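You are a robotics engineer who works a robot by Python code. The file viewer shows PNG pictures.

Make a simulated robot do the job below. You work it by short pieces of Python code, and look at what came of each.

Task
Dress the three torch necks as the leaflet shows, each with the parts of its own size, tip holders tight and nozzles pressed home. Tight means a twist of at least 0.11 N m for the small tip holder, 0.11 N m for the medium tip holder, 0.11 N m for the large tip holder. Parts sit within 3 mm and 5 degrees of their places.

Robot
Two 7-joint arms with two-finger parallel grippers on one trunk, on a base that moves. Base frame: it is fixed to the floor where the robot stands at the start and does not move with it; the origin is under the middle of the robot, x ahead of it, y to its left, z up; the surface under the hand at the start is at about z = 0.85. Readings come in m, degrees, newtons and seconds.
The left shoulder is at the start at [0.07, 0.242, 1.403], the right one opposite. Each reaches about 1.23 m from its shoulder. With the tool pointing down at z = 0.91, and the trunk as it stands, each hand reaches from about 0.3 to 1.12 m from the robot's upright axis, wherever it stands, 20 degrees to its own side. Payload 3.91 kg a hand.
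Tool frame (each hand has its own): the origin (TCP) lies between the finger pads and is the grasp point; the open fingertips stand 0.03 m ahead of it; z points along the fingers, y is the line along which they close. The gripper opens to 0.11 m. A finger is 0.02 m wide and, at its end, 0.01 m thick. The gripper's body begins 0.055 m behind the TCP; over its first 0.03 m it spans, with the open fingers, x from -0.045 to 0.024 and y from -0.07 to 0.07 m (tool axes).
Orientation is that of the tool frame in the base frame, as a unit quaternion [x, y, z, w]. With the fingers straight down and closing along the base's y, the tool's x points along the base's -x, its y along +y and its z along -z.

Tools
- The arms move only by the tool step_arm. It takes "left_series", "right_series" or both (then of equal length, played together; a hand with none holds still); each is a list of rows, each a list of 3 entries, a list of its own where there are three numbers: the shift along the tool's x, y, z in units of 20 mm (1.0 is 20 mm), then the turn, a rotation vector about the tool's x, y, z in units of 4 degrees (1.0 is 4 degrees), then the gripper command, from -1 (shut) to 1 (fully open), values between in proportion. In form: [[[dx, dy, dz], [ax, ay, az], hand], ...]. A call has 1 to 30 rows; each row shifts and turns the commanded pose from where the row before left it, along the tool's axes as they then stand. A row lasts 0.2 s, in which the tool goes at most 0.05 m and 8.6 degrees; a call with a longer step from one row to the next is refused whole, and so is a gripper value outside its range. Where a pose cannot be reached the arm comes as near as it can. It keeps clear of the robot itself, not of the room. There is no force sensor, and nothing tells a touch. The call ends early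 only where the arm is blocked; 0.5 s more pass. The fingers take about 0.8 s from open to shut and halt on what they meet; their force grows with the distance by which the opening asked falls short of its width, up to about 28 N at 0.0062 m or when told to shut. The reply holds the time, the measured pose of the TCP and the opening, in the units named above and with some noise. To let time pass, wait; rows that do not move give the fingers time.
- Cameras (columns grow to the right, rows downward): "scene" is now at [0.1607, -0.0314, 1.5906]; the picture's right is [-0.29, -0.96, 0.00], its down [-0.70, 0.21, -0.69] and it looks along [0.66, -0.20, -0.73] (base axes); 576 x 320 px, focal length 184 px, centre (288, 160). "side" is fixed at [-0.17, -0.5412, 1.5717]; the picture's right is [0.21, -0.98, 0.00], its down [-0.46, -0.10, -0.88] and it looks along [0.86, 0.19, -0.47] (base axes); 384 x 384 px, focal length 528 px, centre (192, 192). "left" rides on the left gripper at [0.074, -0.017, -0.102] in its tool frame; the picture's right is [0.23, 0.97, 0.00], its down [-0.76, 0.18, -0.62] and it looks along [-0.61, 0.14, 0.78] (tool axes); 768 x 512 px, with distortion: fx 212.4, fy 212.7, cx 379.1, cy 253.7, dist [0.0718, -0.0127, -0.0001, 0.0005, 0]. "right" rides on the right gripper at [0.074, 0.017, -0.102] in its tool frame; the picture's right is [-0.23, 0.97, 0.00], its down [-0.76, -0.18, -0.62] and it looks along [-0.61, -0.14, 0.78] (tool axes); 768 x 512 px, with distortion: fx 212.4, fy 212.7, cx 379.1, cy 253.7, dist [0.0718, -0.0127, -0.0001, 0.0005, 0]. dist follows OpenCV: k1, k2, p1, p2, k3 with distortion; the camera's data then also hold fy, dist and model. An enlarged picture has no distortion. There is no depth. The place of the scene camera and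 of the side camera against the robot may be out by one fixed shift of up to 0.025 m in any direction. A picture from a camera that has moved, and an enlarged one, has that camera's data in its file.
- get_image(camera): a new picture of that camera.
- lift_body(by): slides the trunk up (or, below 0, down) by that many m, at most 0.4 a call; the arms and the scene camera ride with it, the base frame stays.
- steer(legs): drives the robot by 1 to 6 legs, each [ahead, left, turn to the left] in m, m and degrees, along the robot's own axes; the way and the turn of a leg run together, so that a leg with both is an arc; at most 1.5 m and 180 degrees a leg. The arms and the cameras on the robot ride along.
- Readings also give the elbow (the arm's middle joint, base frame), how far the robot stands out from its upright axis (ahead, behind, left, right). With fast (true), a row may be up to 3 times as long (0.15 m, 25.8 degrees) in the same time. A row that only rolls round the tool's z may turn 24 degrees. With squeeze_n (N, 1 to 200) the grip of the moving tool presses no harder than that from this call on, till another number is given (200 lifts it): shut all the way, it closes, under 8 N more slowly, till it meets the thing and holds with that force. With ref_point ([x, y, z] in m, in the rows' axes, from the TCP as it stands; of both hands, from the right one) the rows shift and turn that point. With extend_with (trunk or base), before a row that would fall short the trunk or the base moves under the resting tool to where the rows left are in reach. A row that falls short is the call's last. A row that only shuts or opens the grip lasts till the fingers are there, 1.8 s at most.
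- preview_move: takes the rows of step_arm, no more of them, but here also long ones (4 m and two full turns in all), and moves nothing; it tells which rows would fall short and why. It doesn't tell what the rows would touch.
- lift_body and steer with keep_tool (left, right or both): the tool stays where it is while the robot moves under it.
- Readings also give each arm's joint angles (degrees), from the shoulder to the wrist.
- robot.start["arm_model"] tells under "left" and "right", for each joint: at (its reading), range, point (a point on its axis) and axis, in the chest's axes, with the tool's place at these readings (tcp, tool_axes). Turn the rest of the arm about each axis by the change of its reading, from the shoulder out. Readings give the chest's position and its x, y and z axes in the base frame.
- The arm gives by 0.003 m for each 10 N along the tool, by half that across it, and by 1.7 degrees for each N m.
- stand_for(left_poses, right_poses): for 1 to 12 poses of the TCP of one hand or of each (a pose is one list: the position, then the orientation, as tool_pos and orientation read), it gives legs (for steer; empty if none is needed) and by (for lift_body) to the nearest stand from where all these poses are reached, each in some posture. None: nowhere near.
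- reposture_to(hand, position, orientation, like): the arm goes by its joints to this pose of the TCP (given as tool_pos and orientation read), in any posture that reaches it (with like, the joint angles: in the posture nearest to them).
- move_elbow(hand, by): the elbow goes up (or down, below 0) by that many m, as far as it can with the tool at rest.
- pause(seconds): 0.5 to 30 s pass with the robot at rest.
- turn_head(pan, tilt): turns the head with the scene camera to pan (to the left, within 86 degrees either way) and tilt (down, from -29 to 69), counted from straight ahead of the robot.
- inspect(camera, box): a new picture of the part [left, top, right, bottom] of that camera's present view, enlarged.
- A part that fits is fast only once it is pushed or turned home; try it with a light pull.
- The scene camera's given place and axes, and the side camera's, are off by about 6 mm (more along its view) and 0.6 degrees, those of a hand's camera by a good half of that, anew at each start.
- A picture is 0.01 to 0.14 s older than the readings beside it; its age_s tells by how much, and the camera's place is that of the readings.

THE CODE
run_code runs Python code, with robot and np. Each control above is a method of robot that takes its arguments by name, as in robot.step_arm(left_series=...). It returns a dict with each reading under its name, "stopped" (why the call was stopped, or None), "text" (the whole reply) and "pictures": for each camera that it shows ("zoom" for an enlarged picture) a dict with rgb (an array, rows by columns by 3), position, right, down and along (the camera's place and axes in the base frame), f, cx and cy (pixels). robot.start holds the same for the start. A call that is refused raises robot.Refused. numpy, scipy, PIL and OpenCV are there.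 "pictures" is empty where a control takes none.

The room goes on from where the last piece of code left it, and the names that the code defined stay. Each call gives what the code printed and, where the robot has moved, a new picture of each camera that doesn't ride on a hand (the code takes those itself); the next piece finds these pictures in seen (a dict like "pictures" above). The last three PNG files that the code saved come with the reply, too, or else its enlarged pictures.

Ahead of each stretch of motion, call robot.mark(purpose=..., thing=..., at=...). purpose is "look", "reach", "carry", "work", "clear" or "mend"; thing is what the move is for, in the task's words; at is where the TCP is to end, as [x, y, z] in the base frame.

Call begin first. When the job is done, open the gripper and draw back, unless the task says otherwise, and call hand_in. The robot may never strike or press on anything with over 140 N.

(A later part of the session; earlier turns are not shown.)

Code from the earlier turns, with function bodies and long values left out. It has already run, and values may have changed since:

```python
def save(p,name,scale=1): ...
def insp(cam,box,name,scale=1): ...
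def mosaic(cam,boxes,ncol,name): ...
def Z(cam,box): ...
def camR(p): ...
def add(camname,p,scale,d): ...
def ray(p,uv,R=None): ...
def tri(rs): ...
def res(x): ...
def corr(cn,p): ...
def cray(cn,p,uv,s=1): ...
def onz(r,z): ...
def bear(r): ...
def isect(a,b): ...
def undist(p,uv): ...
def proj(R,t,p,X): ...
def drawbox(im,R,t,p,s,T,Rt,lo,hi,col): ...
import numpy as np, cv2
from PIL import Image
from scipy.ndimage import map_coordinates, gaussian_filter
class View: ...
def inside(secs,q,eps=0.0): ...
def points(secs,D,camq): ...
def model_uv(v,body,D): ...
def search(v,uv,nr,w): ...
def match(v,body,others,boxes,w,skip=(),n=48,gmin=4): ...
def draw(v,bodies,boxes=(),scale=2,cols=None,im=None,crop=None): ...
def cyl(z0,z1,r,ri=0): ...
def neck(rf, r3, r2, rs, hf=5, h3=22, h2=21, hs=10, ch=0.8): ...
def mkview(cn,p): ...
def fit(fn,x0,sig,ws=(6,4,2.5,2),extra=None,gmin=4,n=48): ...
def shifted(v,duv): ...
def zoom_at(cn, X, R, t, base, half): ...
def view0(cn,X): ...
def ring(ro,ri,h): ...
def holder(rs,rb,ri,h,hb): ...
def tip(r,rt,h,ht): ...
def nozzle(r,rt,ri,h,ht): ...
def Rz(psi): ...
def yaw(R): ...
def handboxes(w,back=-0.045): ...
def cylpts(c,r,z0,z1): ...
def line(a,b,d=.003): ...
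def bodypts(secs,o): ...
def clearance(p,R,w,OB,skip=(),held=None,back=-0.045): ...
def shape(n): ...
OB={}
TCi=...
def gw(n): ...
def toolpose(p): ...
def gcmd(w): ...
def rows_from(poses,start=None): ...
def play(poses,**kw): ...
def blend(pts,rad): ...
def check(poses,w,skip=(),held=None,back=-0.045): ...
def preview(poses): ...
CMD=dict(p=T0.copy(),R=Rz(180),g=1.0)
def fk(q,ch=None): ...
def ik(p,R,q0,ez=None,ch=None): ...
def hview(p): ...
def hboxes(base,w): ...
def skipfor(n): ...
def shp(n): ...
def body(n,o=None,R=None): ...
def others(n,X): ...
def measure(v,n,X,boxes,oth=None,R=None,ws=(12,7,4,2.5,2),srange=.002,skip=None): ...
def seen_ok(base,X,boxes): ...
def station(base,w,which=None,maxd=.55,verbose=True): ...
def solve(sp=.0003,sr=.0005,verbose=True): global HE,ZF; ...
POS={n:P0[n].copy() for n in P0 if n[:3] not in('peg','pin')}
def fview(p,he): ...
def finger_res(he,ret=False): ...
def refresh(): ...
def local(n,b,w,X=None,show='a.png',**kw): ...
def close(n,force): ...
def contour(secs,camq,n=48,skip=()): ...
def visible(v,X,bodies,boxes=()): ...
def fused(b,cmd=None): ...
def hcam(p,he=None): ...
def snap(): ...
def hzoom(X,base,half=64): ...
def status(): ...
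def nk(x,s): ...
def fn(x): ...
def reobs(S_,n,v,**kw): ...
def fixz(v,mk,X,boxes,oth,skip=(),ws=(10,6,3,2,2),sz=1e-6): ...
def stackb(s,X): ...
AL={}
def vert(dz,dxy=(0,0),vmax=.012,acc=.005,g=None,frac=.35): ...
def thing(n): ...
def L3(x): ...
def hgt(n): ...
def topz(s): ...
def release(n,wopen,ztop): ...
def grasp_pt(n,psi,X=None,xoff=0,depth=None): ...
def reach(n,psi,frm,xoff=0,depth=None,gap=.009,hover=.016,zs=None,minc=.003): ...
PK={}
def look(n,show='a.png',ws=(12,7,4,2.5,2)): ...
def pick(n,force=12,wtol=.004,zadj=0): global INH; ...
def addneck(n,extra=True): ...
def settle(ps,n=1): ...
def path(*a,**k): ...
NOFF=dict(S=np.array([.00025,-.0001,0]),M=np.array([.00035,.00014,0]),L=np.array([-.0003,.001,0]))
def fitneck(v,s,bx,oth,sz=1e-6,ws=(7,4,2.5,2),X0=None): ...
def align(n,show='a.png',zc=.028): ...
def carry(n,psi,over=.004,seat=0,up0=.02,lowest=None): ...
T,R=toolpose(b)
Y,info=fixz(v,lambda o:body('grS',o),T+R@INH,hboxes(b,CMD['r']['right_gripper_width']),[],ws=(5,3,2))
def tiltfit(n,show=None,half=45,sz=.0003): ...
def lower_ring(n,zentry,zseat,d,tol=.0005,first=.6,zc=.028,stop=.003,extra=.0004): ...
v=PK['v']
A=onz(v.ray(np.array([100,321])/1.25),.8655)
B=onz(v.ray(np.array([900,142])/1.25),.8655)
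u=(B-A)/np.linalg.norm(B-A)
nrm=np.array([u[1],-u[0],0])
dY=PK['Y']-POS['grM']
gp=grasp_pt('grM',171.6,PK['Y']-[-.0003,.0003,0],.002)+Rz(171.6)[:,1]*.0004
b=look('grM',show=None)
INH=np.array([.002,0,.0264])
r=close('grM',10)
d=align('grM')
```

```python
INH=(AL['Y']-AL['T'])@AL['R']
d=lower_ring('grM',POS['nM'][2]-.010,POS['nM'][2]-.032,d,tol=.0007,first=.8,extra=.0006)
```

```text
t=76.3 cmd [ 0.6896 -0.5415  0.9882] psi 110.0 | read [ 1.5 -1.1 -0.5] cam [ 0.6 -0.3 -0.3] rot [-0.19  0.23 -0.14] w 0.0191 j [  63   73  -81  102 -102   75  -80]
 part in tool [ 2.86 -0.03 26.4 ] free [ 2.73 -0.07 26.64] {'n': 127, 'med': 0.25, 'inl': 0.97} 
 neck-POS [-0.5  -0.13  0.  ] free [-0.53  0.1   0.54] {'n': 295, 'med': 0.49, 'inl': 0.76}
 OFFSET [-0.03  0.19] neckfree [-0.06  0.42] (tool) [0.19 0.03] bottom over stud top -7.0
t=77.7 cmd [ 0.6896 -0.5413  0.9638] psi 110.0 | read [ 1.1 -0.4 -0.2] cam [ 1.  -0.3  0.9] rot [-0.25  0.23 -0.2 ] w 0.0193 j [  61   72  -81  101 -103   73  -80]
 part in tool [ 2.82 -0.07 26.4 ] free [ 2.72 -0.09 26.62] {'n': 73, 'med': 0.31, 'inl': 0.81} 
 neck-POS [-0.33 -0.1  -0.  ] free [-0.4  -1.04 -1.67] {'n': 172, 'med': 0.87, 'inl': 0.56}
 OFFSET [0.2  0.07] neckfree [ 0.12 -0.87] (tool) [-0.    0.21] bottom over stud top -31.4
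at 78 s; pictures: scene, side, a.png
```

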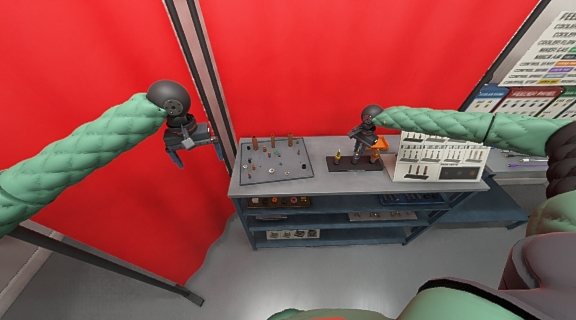

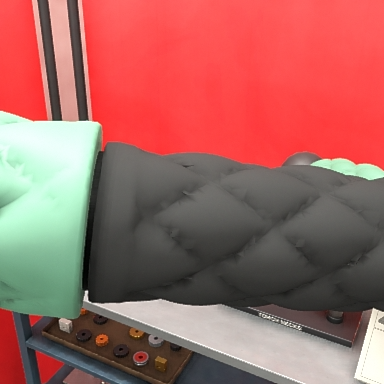

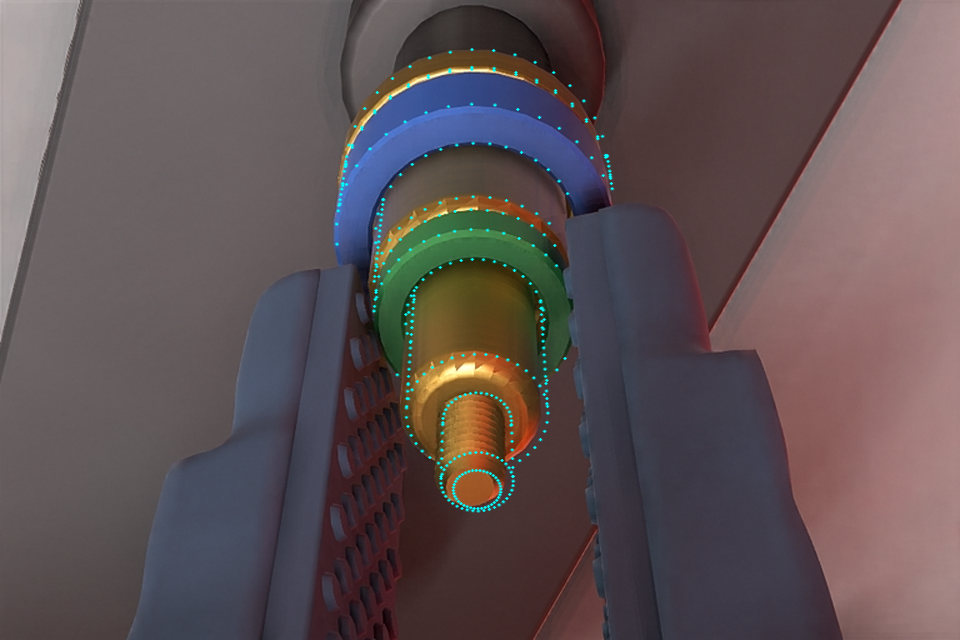

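```python
def coarse(v,bodies,oth,boxes,skips,rng=18):
    U=[];Nn=[]
    for b,sk in zip(bodies,skips):
        D=contour(b[0],None,48,sk); X,uv,nr,ok=model_uv(v,b,D); H,W=v.rgb.shape[:2]
        ok&=(uv[:,0]>3)&(uv[:,0]<W-4)&(uv[:,1]>3)&(uv[:,1]<H-4); ok&=visible(v,X,list(bodies)+list(oth),boxes); U.append(uv[ok]); Nn.append(nr[ok])
    U=np.vstack(U); Nn=np.vstack(Nn)
    if len(U)<10: return np.zeros(3)
    g=gaussian_filter(v.g(),(.8,.8,0)); gy,gx=np.gradient(g,axis=(0,1)); s=np.arange(-rng,rng+1); du,dv=np.meshgrid(s,s)
    iu=np.clip(np.round(U[:,0]).astype(int)[:,None,None]+du,0,W-1); iv=np.clip(np.round(U[:,1]).astype(int)[:,None,None]+dv,0,H-1)
    a=np.linalg.norm(gx[iv,iu]*Nn[:,0,None,None,None]+gy[iv,iu]*Nn[:,1,None,None,None],axis=-1); t=np.linalg.norm(gx[iv,iu]*Nn[:,1,None,None,None]-gy[iv,iu]*Nn[:,0,None,None,None],axis=-1)
    sc=np.tanh(np.maximum(a-t,0)/8).sum(0); j=np.unravel_index(sc.argmax(),sc.shape); sh=np.array([du[j],dv[j]])
    o=bodies[0][1]+[0,0,bodies[0][0][0][0]*.5e-3]; return onz(v.ray(v.proj(o)[0]+sh),o[2])-o
def fixz(v,mk,X,boxes,oth,skip=(),ws=(4,3,2,2),sz=1e-6,rng=14):
    if len(ws)>2: X=X+coarse(v,[mk(X)],oth,boxes,[skip],rng if ws[0]<10 else 24); ws=(4,3,2,2)
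    x,info=fit(lambda x:[(v,mk(X+x),oth,boxes,skip)],[0,0,0],[.003,.003,sz],ws=ws); return X+x,info
def fitneck(v,s,bx,oth,sz=1e-6,ws=(4,3,2,2),X0=None):
    X=X0
    if X0 is None:
        X=POS['n'+s]+NOFF[s]; X=X+coarse(v,[body('n'+s,X)],stackb(s,X)+oth,bx,[()],20)
    x,info=fit(lambda x:[(v,body('n'+s,X+x),stackb(s,X+x)+oth,bx,())],[0,0,0],[.003,.003,sz],ws=ws); return X+x,info
d=align('grM',show=None)
NOFF['M']=np.array([-.0002,-.0001,0])
release('grM',gw('grM')+.011,POS['nM'][2]-.032+.0005+.00405)
print([(a,clearance(grasp_pt('grL',a),Rz(a),gw('grL')+.008,OB,skip=('grL',))[:2]) for a in range(0,60,10)])
b=reach('grL',35,'M',hover=.026,gap=.008)
def measure(v,n,X,boxes,oth=None,R=None,ws=None,srange=.002,skip=None):
    oth=others(n,X) if oth is None else oth; sk=skipfor(n) if skip is None else skip
    X0=X; X=X+coarse(v,[body(n,X,R)],oth,boxes,[sk],22)
    d=X-v.t; d/=np.linalg.norm(d); e1=np.cross(d,[0,0,1.]); e1/=np.linalg.norm(e1); e2=np.cross(d,e1); E=np.array([e1,e2,d])
    x,info=fit(lambda x:[(v,body(n,X+x@E,R),oth,boxes,sk)],[0,0,0],[.003,.003,srange],ws=(5,3,2,2)); info['dr']=round(float(x[2]*1e3),1); return X+x@E,info
S=station(b,CMD['r']['right_gripper_width'],maxd=.35); E=solve(sp=.0005,sr=.001); refresh()
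```

```text
part in tool [ 2.82 -0.07 26.4 ] free [ 2.72 -0.09 26.62] {'n': 73, 'med': 0.31, 'inl': 0.81} 
 neck-POS [-0.94  0.05 -0.  ] free [-0.89 -0.42 -0.79] {'n': 270, 'med': 0.58, 'inl': 0.73}
 OFFSET [-0.42  0.22] neckfree [-0.36 -0.26] (tool) [ 0.35 -0.32] bottom over stud top -31.4
[(0, (np.float64(0.0063), 'tiL')), (10, (np.float64(0.0076), 'tiL')), (20, (np.float64(0.0084), 'tiL')), (30, (np.float64(0.0079), 'tiL')), (40, (np.float64(0.0064), 'tiL')), (50, (np.float64(0.0052), 'pegM'))]
reach grL rows 17 zs 1.014 clear (np.float64(0.0121), 'tiL', 2, 12) (np.float64(0.0052), 'grM', 0, 0) at grasp (np.float64(0.007), 'tiL', 3) every row is in reach
t=83.1 cmd [ 0.8882 -0.1691  0.9144] psi 35.0 | read [0.7 0.1 0. ] cam [1.1 0.6 0.2] rot [-0.14  0.23 -0.22] w 0.0321 j [  64   31  -80   76 -111   82   10]
  grL seen-POS [-0.81  0.37  0.  ] free [-0.64  0.44  0.38] in tool [-0.19 -0.76 56.  ] {'n': 149, 'med': 0.38, 'inl': 0.87}
  blS [-0.6 -0.2  0.6] {'n': 145, 'med': 0.21, 'inl': 0.88, 'dr': -0.9} 
  grL [-0.6  0.4  0.4] {'n': 149, 'med': 0.43, 'inl': 0.91, 'dr': -0.4} 
  hoL [ 0.2 -2.7  2.7] {'n': 45, 'med': 0.65, 'inl': 0.6, 'dr': -2.8} BAD
  hoM [-0.2 -0.1  0.4] {'n': 149, 'med': 0.31, 'inl': 0.89, 'dr': -0.7} 
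  hoS [-0.9  0.2  0.4] {'n': 70, 'med': 0.31, 'inl': 0.93, 'dr': -0.6} 
  noS [-2.1  0.2  0.8] {'n': 186, 'med': 0.25, 'inl': 0.82, 'dr': -0.8} 
  tiL [-0.2  0.2  1. ] {'n': 77, 'med': 0.14, 'inl': 0.82, 'dr': -1.3} 
  tiM [-0.9 -0.   0.2] {'n': 84, 'med': 0.2, 'inl': 0.87, 'dr': -0.0} 
  whM [-1.   0.   0.2] {'n': 146, 'med': 0.32, 'inl': 0.97, 'dr': -0.4} 
HE [-1.2  -0.59  0.38  1.07  4.11  0.75] +- [0.15 0.31 0.44 0.96 0.88 0.77] ZF 0.8543 +- 0.0005 [0.0001 0.0004] rms 0.32 last e [ 0.55 -0.29 -0.04  0.03 -0.12 -0.54]
at 83 s; pictures: scene, side, a.png
```

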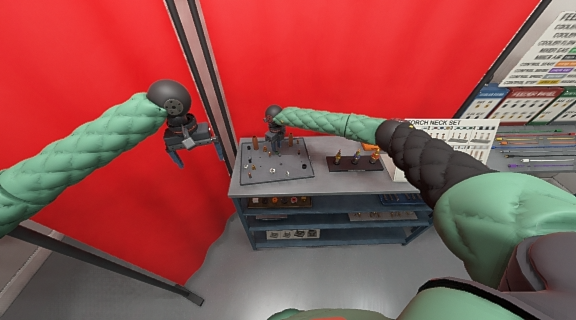

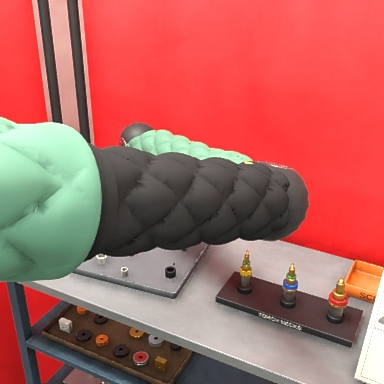

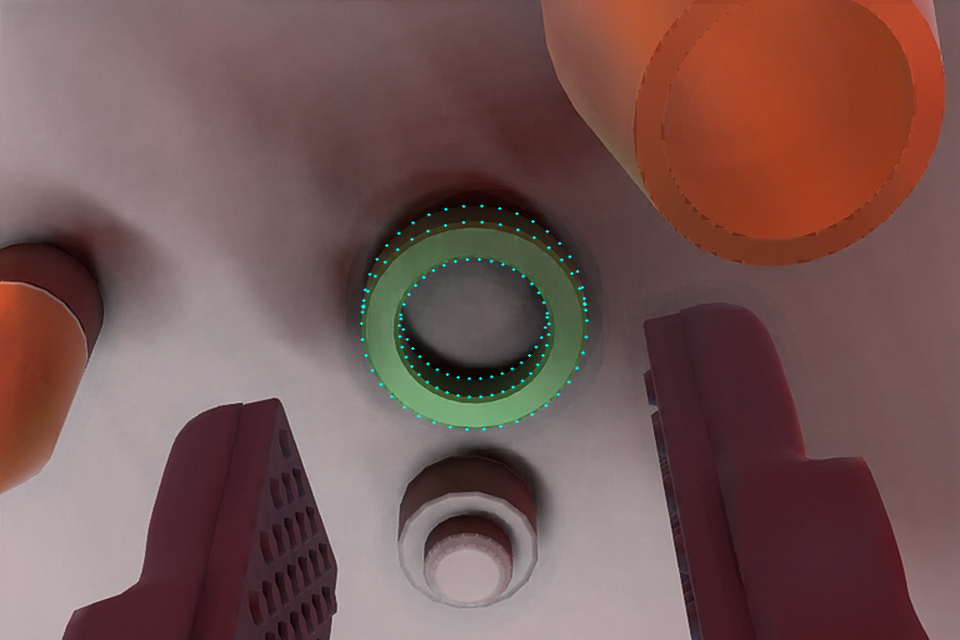

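```python
print(clearance(grasp_pt('grL',35),Rz(35),gw('grL')+.008,OB,skip=('grL',)))
pick('grL',force=10); print(INH,PK['inh_free'])
carry('grL',75,over=.003,seat=POS['nL'][2]-.032,up0=.04); d=align('grL'); x=tiltfit('grL',None,45)
```

```text
(np.float64(0.007), 'tiL', 3)
t=84.3 cmd [ 0.8874 -0.1687  0.8848] psi 35.0 | read [ 0.4 -1.5  0.1] cam [ 0.9 -0.3 -1.1] rot [-0.14  0.2  -0.32] w 0.0321 j [  62   30  -80   74 -112   80    9]
  grL seen-POS [ 0.97 -0.34  0.  ] free [ 1.   -0.33  0.05] in tool [ 0.72  0.83 26.4 ] {'n': 147, 'med': 0.45, 'inl': 0.84}
closed: w 0.0236 expected 0.024 t 85.8
[0.0007 0.     0.0264] [0.0007 0.0008 0.0263]
carry grL rows 19 zs 1.012 (np.float64(0.0171), 'nM', 7, 10) (np.float64(0.003), 'nL', 7, 14) every row is in reach
t=90.5 cmd [ 0.6639 -0.6301  0.9985] psi 75.0 | read [ 0.4 -0.  -0.9] cam [ 1.2 -0.5 -1.2] rot [-0.2   0.3  -0.39] w 0.0236 j [ 60  79 -78  99 -99  74 -54]
 part in tool [-0.29 -0.07 26.4 ] free [-0.09 -0.   26.04] {'n': 128, 'med': 0.56, 'inl': 0.72} 
 neck-POS [-0.91 -0.55  0.  ] free [-0.7  -0.14  1.21] {'n': 289, 'med': 0.67, 'inl': 0.69}
 OFFSET [-0.14 -0.51] neckfree [ 0.07 -0.09] (tool) [-0.53 -0.  ] bottom over stud top 3.0
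 tilt about tool x,y [ 0.9 -1. ] top shift [-0.09 -0.01  0.14] bottom shift [-0.16 -0.08  0.14] {'n': 124, 'med': 0.67, 'inl': 0.65}
at 91 s; pictures: scene, side, a.png
```

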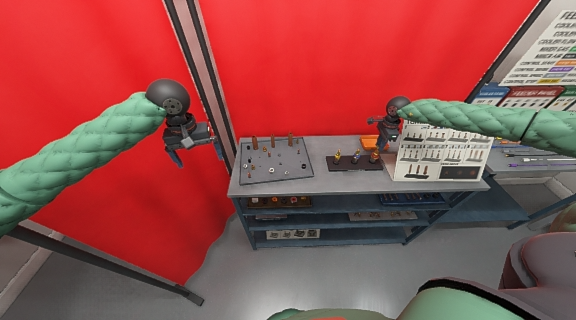

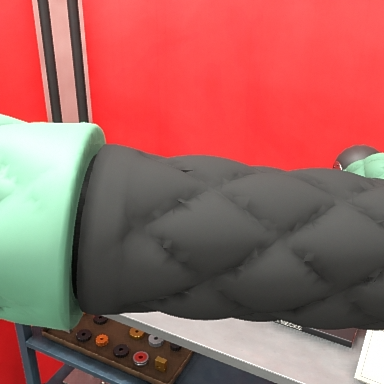

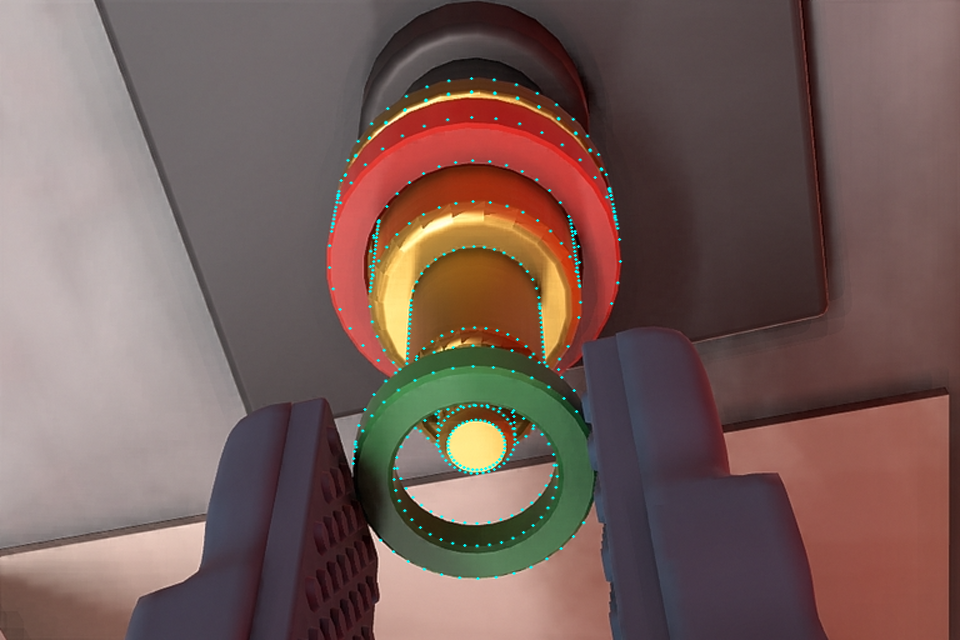

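```python
INH=(AL['Y']-AL['T'])@AL['R']; NOFF['L']=np.array([-.0005,.0003,0])
d=lower_ring('grL',POS['nL'][2]-.010,POS['nL'][2]-.032,d,tol=.0007,first=.6,extra=.0006)
```

```text
t=91.4 cmd [ 0.6639 -0.6303  0.9885] psi 75.0 | read [ 0.  -0.  -1.8] cam [ 1.7  0.5 -0.7] rot [-0.12  0.29 -0.38] w 0.0236 j [ 60  78 -78  99 -99  73 -54]
 part in tool [-0.29 -0.03 26.4 ] free [-0.19 -0.   26.23] {'n': 129, 'med': 0.6, 'inl': 0.73} 
 neck-POS [-0.57 -0.77  0.  ] free [-0.42 -0.51  0.62] {'n': 285, 'med': 0.58, 'inl': 0.69}
 OFFSET [ 0.19 -0.54] neckfree [ 0.34 -0.28] (tool) [-0.47  0.33] bottom over stud top -7.0
t=93.0 cmd [ 0.6641 -0.6306  0.9641] psi 75.0 | read [ 0.7  0.9 -0.3] cam [ 1.4 -0.7  0.7] rot [-0.21  0.2  -0.44] w 0.0236 j [  58   77  -79   98 -100   71  -54]
 part in tool [-0.21 -0.13 26.4 ] free [-0.11 -0.1  26.2 ] {'n': 58, 'med': 0.41, 'inl': 0.79} 
 neck-POS [-0.7  -0.43  0.  ] free [-0.67 -0.38  0.1 ] {'n': 263, 'med': 0.61, 'inl': 0.7}
 OFFSET [-0.11  0.09] neckfree [-0.08  0.14] (tool) [ 0.06 -0.13] bottom over stud top -31.4
at 93 s; pictures: scene, side, a.png
```

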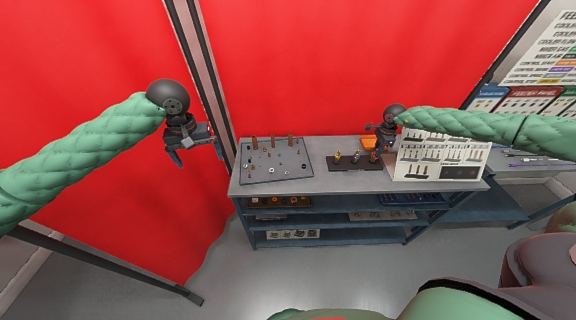

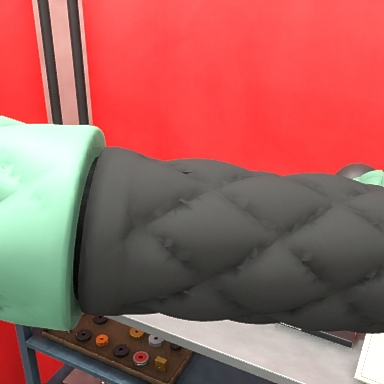

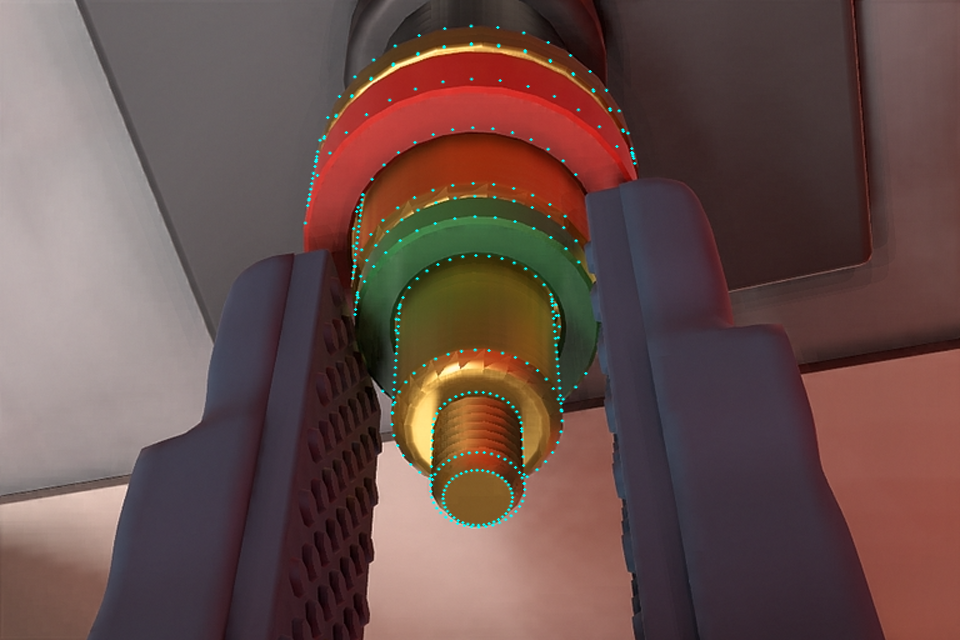

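```python
def necks_pic(name='b.png'):
    ims=[]; bs=robot.get_image(camera='side')['pictures']['side']; R,t=corr('side',bs)
    for s in 'SML':
        p=zoom_at('side',POS['n'+s]-[0,0,.015],R,t,bs,28); ims.append(p['rgb'][:,70:314])
    bs=robot.get_image(camera='scene')['pictures']['scene']; R,t=corr('scene',bs); p=zoom_at('scene',POS['nM']-[0,0,.02],R,t,bs,34)
    a=cv2.resize(p['rgb'],(691,384),interpolation=cv2.INTER_CUBIC)
    Image.fromarray(np.hstack(ims+[a])).save(name)
release('grL',gw('grL')+.008,POS['nL'][2]-.032+.0005+.00405)
b=reach('blS',163,'L',hover=.014,gap=.009)
necks_pic()
```

```text
reach blS rows 22 zs 1.014 clear (np.float64(0.0162), 'blS', 2, 17) (np.float64(0.0038), 'grL', 0, 0) at grasp (np.float64(0.0095), 'pegL', 0) every row is in reach
t=99.2 cmd [ 0.8601 -0.014   0.9145] psi 163.0 | read [ 1.1 -0.   0.1] cam [ 1.9 -1.2  0.5] rot [ 0.19 -0.03 -0.24] w 0.0246 j [  68   21  -88   76 -109   79 -106]
  blS seen-POS [-1.39  0.88 -0.  ] free [-1.36  0.87 -0.06] in tool [ 1.56  0.29 44.  ] {'n': 152, 'med': 0.25, 'inl': 0.92}
at 99 s; pictures: scene, side, a.png, b.png
```

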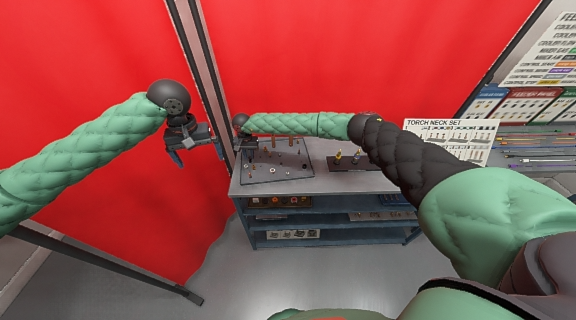

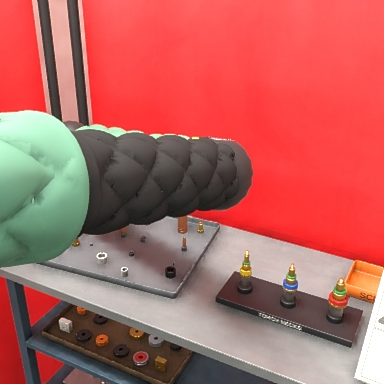

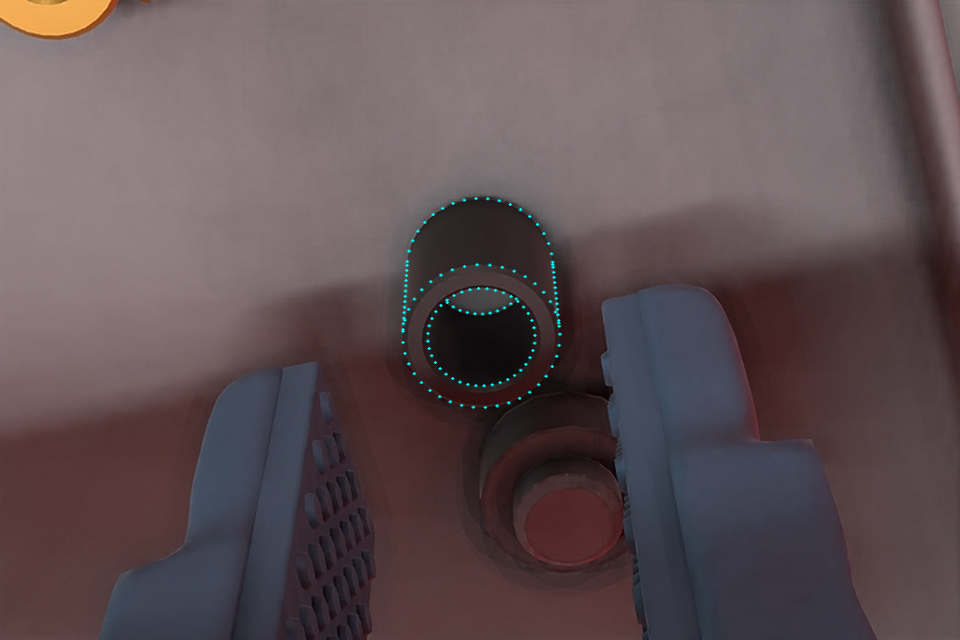

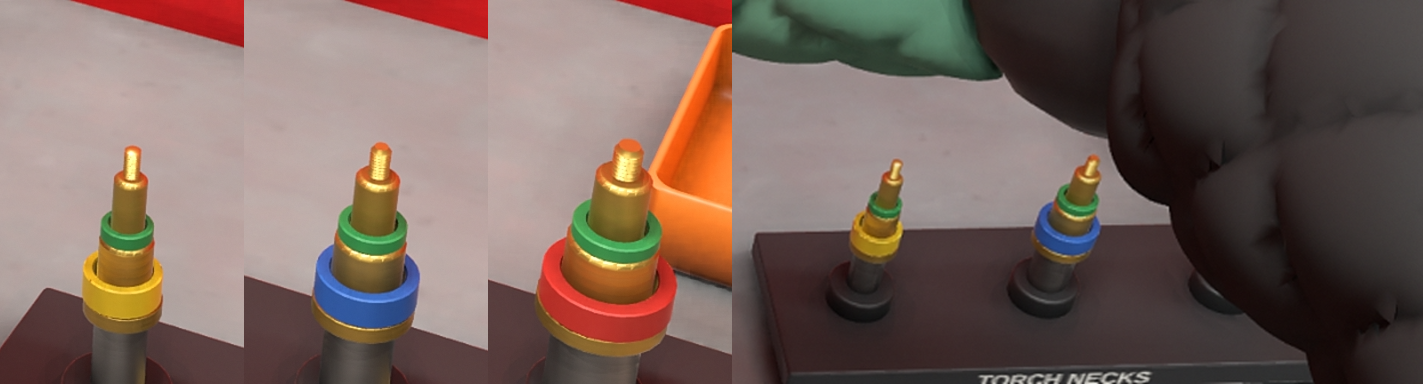

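```python
S=station(b,CMD['r']['right_gripper_width'],maxd=.3,verbose=False); print(list(S['obs'])); E=solve(sp=.0006,sr=.001); refresh()
pick('blS',force=12); print(INH,PK['inh_free'])
carry('blS',130,over=.003,seat=POS['nS'][2]-.027,up0=.025); d=align('blS'); x=tiltfit('blS',None,45)
```

```text
['blS', 'hoM', 'tiL', 'whL', 'whM']
HE [-1.19 -0.57  0.4   1.05  4.11  0.46] +- [0.14 0.31 0.45 0.91 0.87 0.77] ZF 0.8541 +- 0.0005 [0.0001 0.0003] rms 0.32 last e [ 0.8  -0.44  0.6  -0.21 -0.41 -0.66]
t=100.3 cmd [ 0.8587 -0.0131  0.8895] psi 163.0 | read [ 1.7 -1.9  0.4] cam [ 1.2 -0.1  1.6] rot [ 0.16  0.11 -0.34] w 0.0246 j [  67   21  -88   75 -110   78 -107]
  blS seen-POS [-0.68  0.03 -0.  ] free [-0.36 -0.14 -0.58] in tool [ 0.61 -0.21 19.  ] {'n': 151, 'med': 0.36, 'inl': 0.87}
closed: w 0.0143 expected 0.0157 t 101.5
[0.0006 0.     0.019 ] [ 0.0003 -0.0003  0.0196]
carry blS rows 17 zs 1.017 (np.float64(0.0334), 'pegL', 7, 0) (np.float64(0.003), 'nS', 7, 13) every row is in reach
t=105.8 cmd [ 0.7143 -0.4473  1.0031] psi 130.0 | read [ 0.9 -0.1 -1. ] cam [ 1.6  0.6 -0.4] rot [-0.1   0.09  0.04] w 0.0143 j [  66   66  -82  104 -103   79  -91]
 part in tool [ 0.51 -0.01 19.  ] free [ 0.57  0.   18.91] {'n': 93, 'med': 0.57, 'inl': 0.76} 
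 neck-POS [-1.03 -0.65  0.  ] free [-1.09 -0.53  0.45] {'n': 184, 'med': 0.5, 'inl': 0.87}
 OFFSET [-1.3  -0.44] neckfree [-1.36 -0.32] (tool) [ 0.5  -1.28] bottom over stud top 3.0
 tilt about tool x,y [ 0.1 -0.9] top shift [ 0.03 -0.02 -0.02] bottom shift [-0.23 -0.06 -0.02] {'n': 95, 'med': 0.41, 'inl': 0.83}
at 106 s; pictures: scene, side, a.png
```

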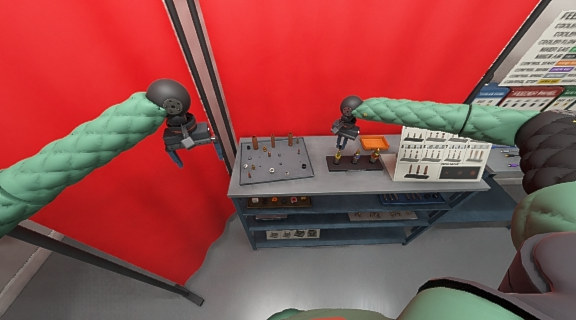

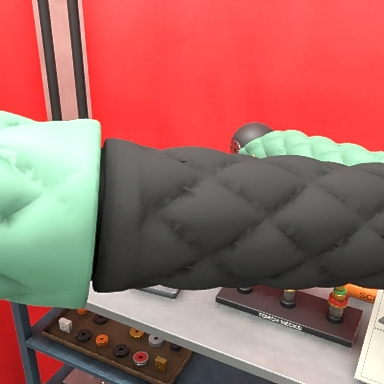

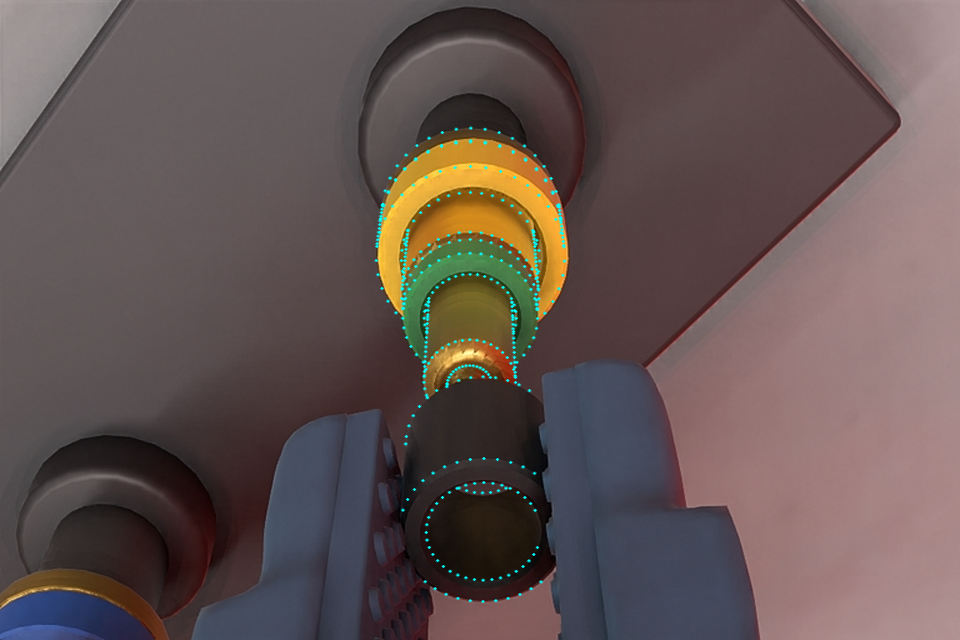

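```python
INH=(AL['Y']-AL['T'])@AL['R']
d=lower_ring('blS',POS['nS'][2]-.010,POS['nS'][2]-.027,d,tol=.0007,first=.85,extra=.0004)
```

```text
t=106.7 cmd [ 0.7132 -0.4477  0.9931] psi 130.0 | read [ 0.2 -0.   0.5] cam [ 1.3  1.6 -0.6] rot [-0.07  0.27  0.16] w 0.0143 j [  66   66  -82  104 -104   78  -91]
 part in tool [ 0.53 -0.06 19.  ] free [ 0.12 -0.18 19.65] {'n': 88, 'med': 0.46, 'inl': 0.74} 
 neck-POS [-1.49 -1.29  0.  ] free [-1.56 -1.15  0.34] {'n': 157, 'med': 0.43, 'inl': 0.84}
 OFFSET [-0.53 -0.74] neckfree [-0.6 -0.6] (tool) [-0.22 -0.88] bottom over stud top -7.0
t=107.2 cmd [ 0.7127 -0.4483  0.9925] psi 130.0 | read [ 1.4 -0.  -1.2] cam [ 2.6 -0.6 -0.3] rot [-0.02  0.09  0.04] w 0.0143 j [  65   66  -82  104 -104   78  -91]
 part in tool [ 0.53 -0.06 19.  ] free [ 0.22 -0.16 19.5 ] {'n': 88, 'med': 0.49, 'inl': 0.7} 
 neck-POS [-0.54 -0.37  0.  ] free [-0.67 -0.14  0.61] {'n': 142, 'med': 0.53, 'inl': 0.85}
 OFFSET [0.86 0.79] neckfree [0.73 1.02] (tool) [0.05 1.16] bottom over stud top -7.6
t=107.7 cmd [ 0.7134 -0.4475  0.9919] psi 130.0 | read [0.8 0.9 0.7] cam [2.  0.7 0.4] rot [-0.03  0.24  0.05] w 0.0143 j [  65   66  -82  104 -104   78  -91]
 part in tool [ 0.53 -0.06 19.  ] free [ 0.24 -0.15 19.47] {'n': 87, 'med': 0.46, 'inl': 0.77} 
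 neck-POS [-0.83 -0.84  0.  ] free [-0.85 -0.81  0.08] {'n': 158, 'med': 0.36, 'inl': 0.87}
 OFFSET [-0.11 -0.48] neckfree [-0.13 -0.44] (tool) [-0.3  -0.39] bottom over stud top -8.2
t=109.1 cmd [ 0.7133 -0.4479  0.9735] psi 130.0 | read [0.7 1.1 2.3] cam [ 1.  -0.6  0.6] rot [-0.01  0.23  0.08] w 0.0143 j [  64   66  -83  103 -104   76  -92]
 part in tool [ 0.52 -0.03 19.  ] free [ 1.12  0.14 17.95] {'n': 72, 'med': 0.48, 'inl': 0.79} 
 neck-POS [-0.83 -0.37  0.  ] free [-0.88 -0.29  0.18] {'n': 216, 'med': 0.42, 'inl': 0.73}
 OFFSET [-0.05  0.34] neckfree [-0.09  0.42] (tool) [0.29 0.18] bottom over stud top -26.6
at 109 s; pictures: scene, side, a.png
```

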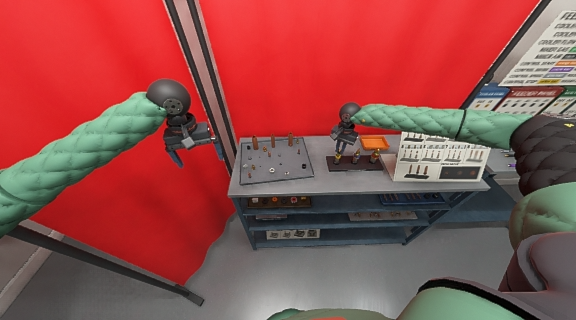

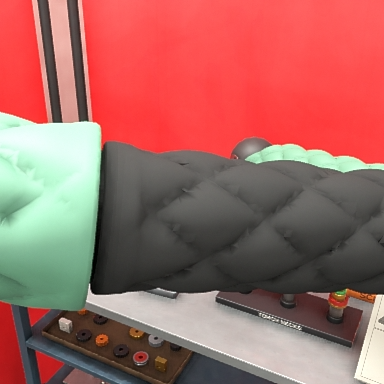

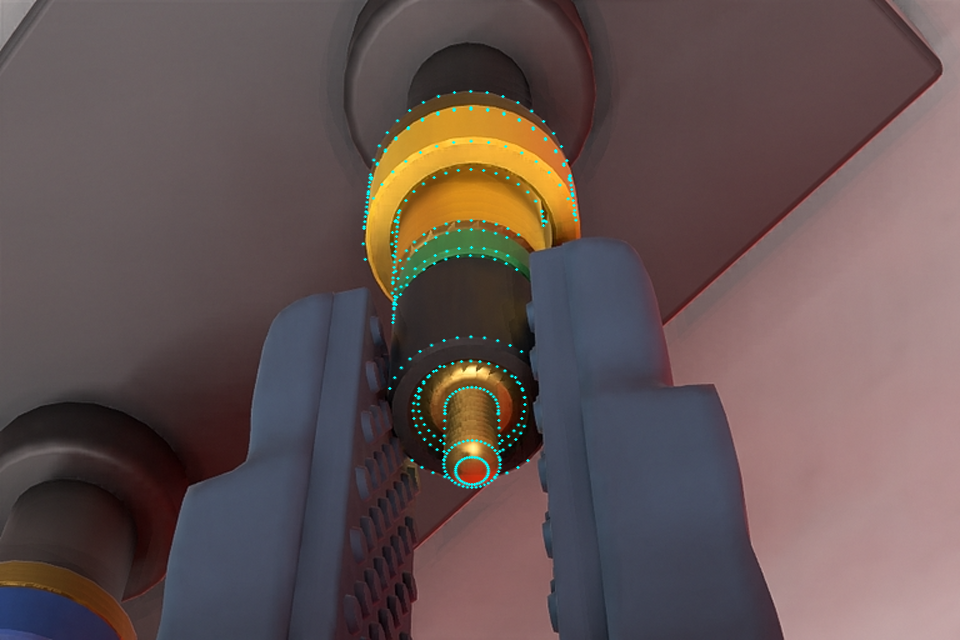

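```python
BI=[]   # recent estimates of (seen - POS) at the neck being worked on
def bias(): return .7*AL['N']+.3*AL['Nf']-POS['n'+AL['s']]
def lower_ring(n,zentry,zseat,tol=.0011,zc=.028,stop=.003,extra=.0004,vmax=.007):
    s=n[-1]; AL['s']=s; B=[bias()]; off=lambda Bm:(POS['n'+s]+Bm-AL['Y'])[:2]
    zb=AL['Y'][2]-hgt(n); d=off(.75*B[0]+.25*NOFF[s])
    if zb-(zentry+stop)>.002 or np.linalg.norm(d)>tol:
        play(vert(min(zentry+stop-zb,-.001),d,frac=.6)); status(); align(n,zc=zc,show=None); B.append(bias()); d=off(.4*B[0]+.6*B[1])
    if np.linalg.norm(d)>tol:
        play(vert(-.001,d,frac=1.0)); status(); align(n,zc=zc,show=None); B.append(bias()); d=off(.4*B[1]+.6*B[2])
    assert np.linalg.norm(d)<tol
    zb=AL['Y'][2]-hgt(n)
    play(vert(zseat+extra-zb,d,vmax=vmax,acc=.003,frac=.08)); status(); d=align(n,zc=zc)
    Bm=np.mean(B,0); Bm[2]=0; dB=Bm-NOFF[s]
    for o in 'SML': NOFF[o]=NOFF[o]+dB*(.8 if o==s else .5)
    return d
NOFF=dict(S=np.array([-.0008,-.0005,0]),M=np.array([-.0008,-.0004,0]),L=np.array([-.0009,-.0003,0]))
release('blS',gw('blS')+.012,POS['nS'][2]-.027+.0005+.0161)
print([(a,clearance(grasp_pt('blM',a,depth=9),Rz(a),gw('blM')+.008,OB,skip=('blM',))[:2]) for a in range(50,130,15)])
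b=reach('blM',85,'S',hover=.02,gap=.009,depth=9)
S=station(b,CMD['r']['right_gripper_width'],maxd=.3,verbose=False); print(list(S['obs'])); E=solve(sp=.0006,sr=.001); refresh()
```

```text
[(50, (np.float64(0.005), 'noL')), (65, (np.float64(0.005), 'noL')), (80, (np.float64(0.005), 'noL')), (95, (np.float64(0.005), 'noL')), (110, (np.float64(0.005), 'noL')), (125, (np.float64(0.0015), 'noL'))]
reach blM rows 19 zs 1.054 clear (np.float64(0.0102), 'noL', 0, 13) (np.float64(0.005), 'blS', 0, 0) at grasp (np.float64(0.005), 'noL', 4) every row is in reach
t=114.8 cmd [ 0.9654 -0.024   0.9203] psi 85.0 | read [0.2 1.  0.5] cam [ 0.9 -0.5 -0. ] rot [-0.2   0.04 -0.36] w 0.0281 j [  69   13  -83   55 -108   80  -42]
  blM seen-POS [-0.62  0.41  0.  ] free [-0.59  0.5   0.2 ] in tool [ 0.53 -0.64 50.  ] {'n': 144, 'med': 0.37, 'inl': 0.81}
['blM', 'hoM', 'tiM', 'whM']
HE [-1.2  -0.56  0.39  1.06  4.19  0.18] +- [0.14 0.31 0.45 0.88 0.82 0.74] ZF 0.8541 +- 0.0005 [0.0002 0.0004] rms 0.32 last e [ 0.41 -0.25  0.37 -0.14  0.16  0.33]
at 115 s; pictures: scene, side, a.png
```

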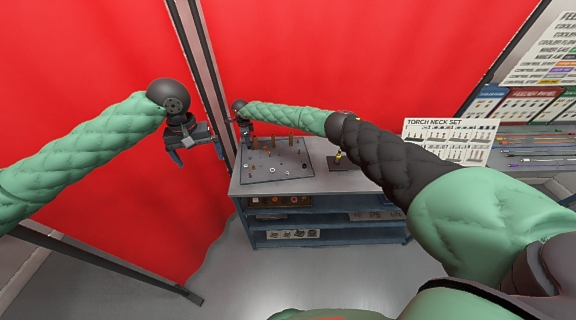

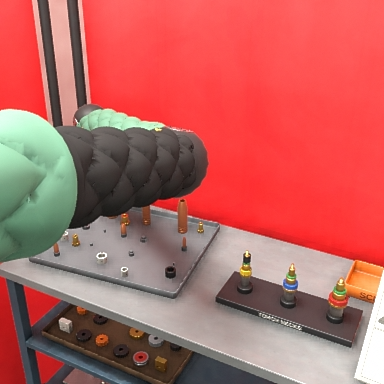

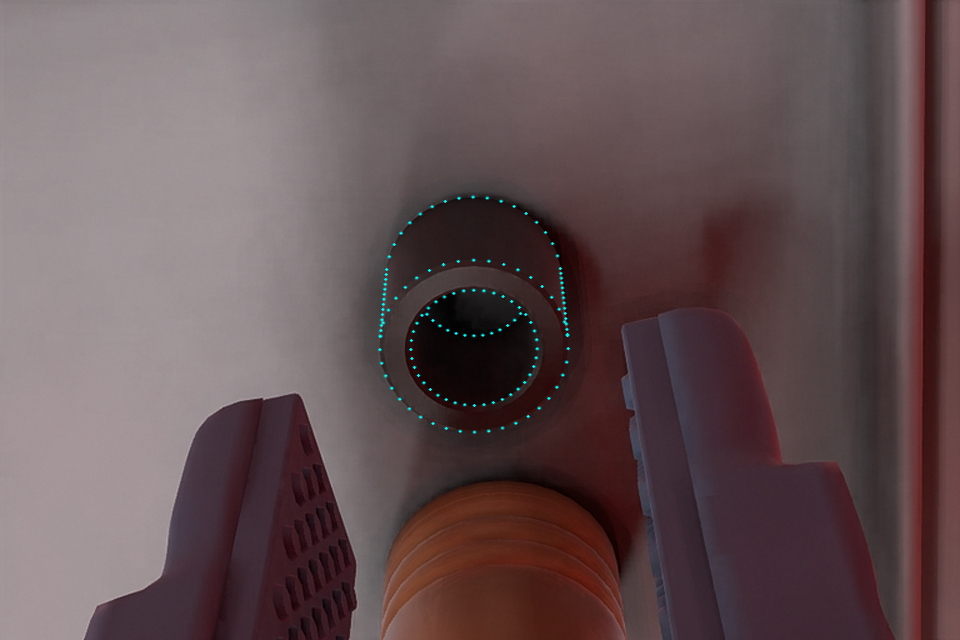

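```python
for n in ('noS','noM','noL'):
    for D_ in (POS,): D_[n]=np.r_[D_[n][:2],.9435]
refresh()
pick('blM',force=12); print(INH,PK['inh_free'])
carry('blM',85,over=.003,seat=POS['nM'][2]-.027,up0=.085); d=align('blM'); x=tiltfit('blM',None,45)
```

```text
t=115.9 cmd [ 0.9648 -0.0236  0.8913] psi 85.0 | read [ 0.9 -0.6 -1. ] cam [ 0.5 -0.4 -0.1] rot [-0.35  0.17 -0.23] w 0.0281 j [  68   12  -83   53 -109   78  -43]
  blM seen-POS [-0.28 -0.26  0.  ] free [-0.1   0.19  1.01] in tool [-0.15 -0.2  21.  ] {'n': 144, 'med': 0.63, 'inl': 0.71}
closed: w 0.0189 expected 0.0195 t 117.2
[-0.0002  0.      0.021 ] [ 0.0003 -0.0001  0.02  ]
carry blM rows 21 zs 1.019 (np.float64(0.0185), 'nS', 7, 12) (np.float64(0.003), 'nM', 7, 15) every row is in reach
t=122.4 cmd [ 0.6883 -0.5388  1.0051] psi 85.0 | read [ 0.9 -1.6  1.3] cam [ 0.2 -0.5  1.5] rot [ 0.05  0.19 -0.33] w 0.0189 j [  62   73  -78  103 -101   77  -55]
 part in tool [-0.93 -0.17 21.  ] free [-0.54 -0.04 20.29] {'n': 108, 'med': 0.71, 'inl': 0.73} 
 neck-POS [-0.29  1.22 -0.  ] free [-0.43  0.72 -1.65] {'n': 199, 'med': 0.58, 'inl': 0.73}
 OFFSET [0.83 2.36] neckfree [0.68 1.86] (tool) [2.42 0.6 ] bottom over stud top 3.0
 tilt about tool x,y [-0.  -0.6] top shift [ 0.36  0.04 -0.55] bottom shift [ 0.19  0.04 -0.55] {'n': 108, 'med': 0.39, 'inl': 0.81}
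at 122 s; pictures: scene, side, a.png
```

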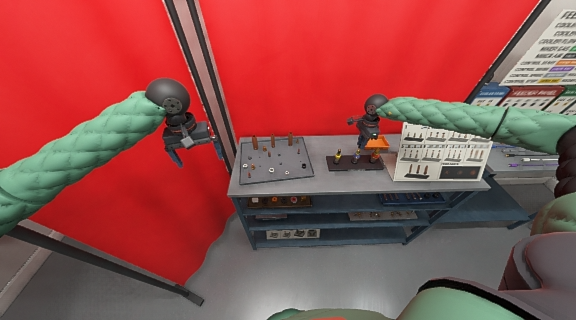

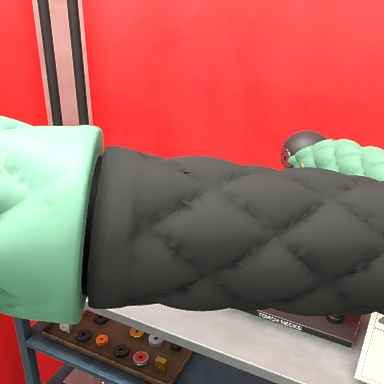

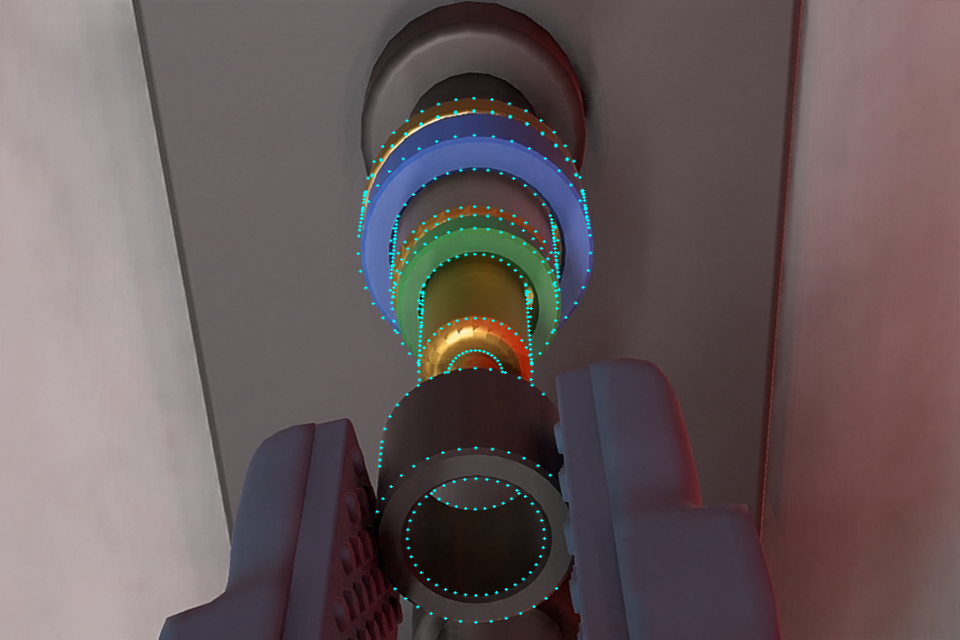

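```python
def slide(X,z,cam,dz=0):
    d=X+[0,0,dz]-cam; return X+d*(z-X[2])/d[2]
def zread(b): return .5*((CMD['r']['right_tool_pos'][2]-CMD['p'][2])+(b['raw'][2]-b['position'][2]))
def align(n,show='a.png',zc=.028,upd=False):
    global INH
    s=n[-1]; b=snap(); T,R=toolpose(b); w=CMD['r']['right_gripper_width']; bx=hboxes(b,w)
    X=T+R@INH; hh=-shp(n)[0][0]*1e-3
    v=hzoom(X-[0,0,hh/2],b); nb=[body('n'+s)]+stackb(s,POS['n'+s])
    Y,i1=fixz(v,lambda o:body(n,o),X,bx,nb,skipfor(n),ws=(7,4,2,2)); Yf,_=fixz(v,lambda o:body(n,o),Y,bx,nb,skipfor(n),ws=(2,2),sz=.002)
    if upd: Y=slide(Y,.6*Y[2]+.4*Yf[2],v.t,-hh/2); INH=(Y-T)@R
    vn=hzoom(POS['n'+s]-[0,0,zc],b,68)
    N,i2=fitneck(vn,s,bx,[body(n,Y)]); Nf,i3=fitneck(vn,s,bx,[body(n,Y)],sz=.002,ws=(3,2,2),X0=N)
    zr=zread(b); dz=.6*(Nf[2]-N[2])+.3*(-zr); N=slide(Nf,N[2]+dz,vn.t,-.035)
    f=lambda a:np.round(a*1e3,2)
    print(' part in tool',f((Y-T)@R),'free',f((Yf-T)@R),i1,'\n neck-POS',f(N-POS['n'+s]),'free z',f(Nf[2]-POS['n'+s][2]),'read',f(-zr),i3)
    print(' OFFSET',f((N-Y)[:2]),'(tool)',f((np.r_[(N-Y)[:2],0]@R)[:2]),'bottom over stud top %.1f'%((Y[2]-hh-N[2])*1e3))
    if show: Image.fromarray(draw(vn,[body(n,Y),body('n'+s,N)]+stackb(s,N),bx,scale=1.25)).save(show)
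    AL.update(Y=Y,N=N,Yf=Yf,Nf=Nf,b=b,v=v,vn=vn,T=T,R=R,i1=i1,i2=i3,s=s)
    return (N-Y)[:2]
def bias(): return AL['N']-POS['n'+AL['s']]
def pick(n,force=12,wtol=.004,zadj=0,strict=True):
    global INH
    assert PK['ok'] and PK['n']==n
    gp=grasp_pt(n,PK['psi'],PK['Y'],PK['xoff'],PK['depth'])+[0,0,zadj]
    play(vert(gp[2]-CMD['p'][2],(gp-CMD['p'])[:2],vmax=.014,acc=.007,frac=.5))
    POS[n]=PK['Y'].copy(); b=look(n,show=None,ws=(6,3,2,2)); assert PK['ok'] or not strict
    z=PK['Y'][2]+.45*(PK['Yf'][2]-PK['Y'][2])-.4*zread(b); Y=slide(PK['Y'],z,PK['v'].t,-hgt(n)/2)
    INH=(Y-PK['T'])@PK['R']; INH[1]=0
    r=close(n,force); print(' in hand',np.round(INH*1e3,2)); assert -wtol<r['right_gripper_width']-gw(n)<.001
INH=np.array([-.0005,0,.0203]); d=align('blM',show=None,upd=True)
d=lower_ring('blM',POS['nM'][2]-.010,POS['nM'][2]-.027)
```

```text
part in tool [-0.55 -0.03 20.29] free [-0.53 -0.03 20.27] {'n': 111, 'med': 0.49, 'inl': 0.79} 
 neck-POS [-0.4   0.82 -1.41] free z -1.64 read -1.41 {'n': 201, 'med': 0.36, 'inl': 0.85}
 OFFSET [0.54 1.59] (tool) [1.63 0.38] bottom over stud top 5.1
t=123.4 cmd [ 0.6887 -0.5375  0.9944] psi 85.0 | read [0.6 1.6 0.6] cam [ 1.4  0.5 -0.5] rot [ 0.08  0.23 -0.25] w 0.0189 j [  62   73  -79  103 -102   76  -54]
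 part in tool [-0.53 -0.06 20.29] free [-0.55 -0.07 20.33] {'n': 104, 'med': 0.43, 'inl': 0.84} 
 neck-POS [-0.71 -0.7  -0.01] free z 0.01 read -0.06 {'n': 201, 'med': 0.44, 'inl': 0.87}
 OFFSET [-0.17 -1.24] (tool) [-1.25 -0.05] bottom over stud top -7.0
t=124.9 cmd [ 0.6886 -0.5381  0.9748] psi 85.0 | read [ 0.5 -0.2 -0.1] cam [2.  0.3 1.5] rot [-0.09  0.27 -0.2 ] w 0.0189 j [  61   72  -79  102 -103   75  -54]
 part in tool [-0.5   0.   20.29] free [-0.33  0.05 19.99] {'n': 101, 'med': 0.49, 'inl': 0.84} 
 neck-POS [-1.17 -0.7  -1.07] free z -1.42 read -0.73 {'n': 243, 'med': 0.58, 'inl': 0.69}
 OFFSET [-0.64 -0.57] (tool) [-0.62 -0.58] bottom over stud top -25.5
at 125 s; pictures: scene, side, a.png
```

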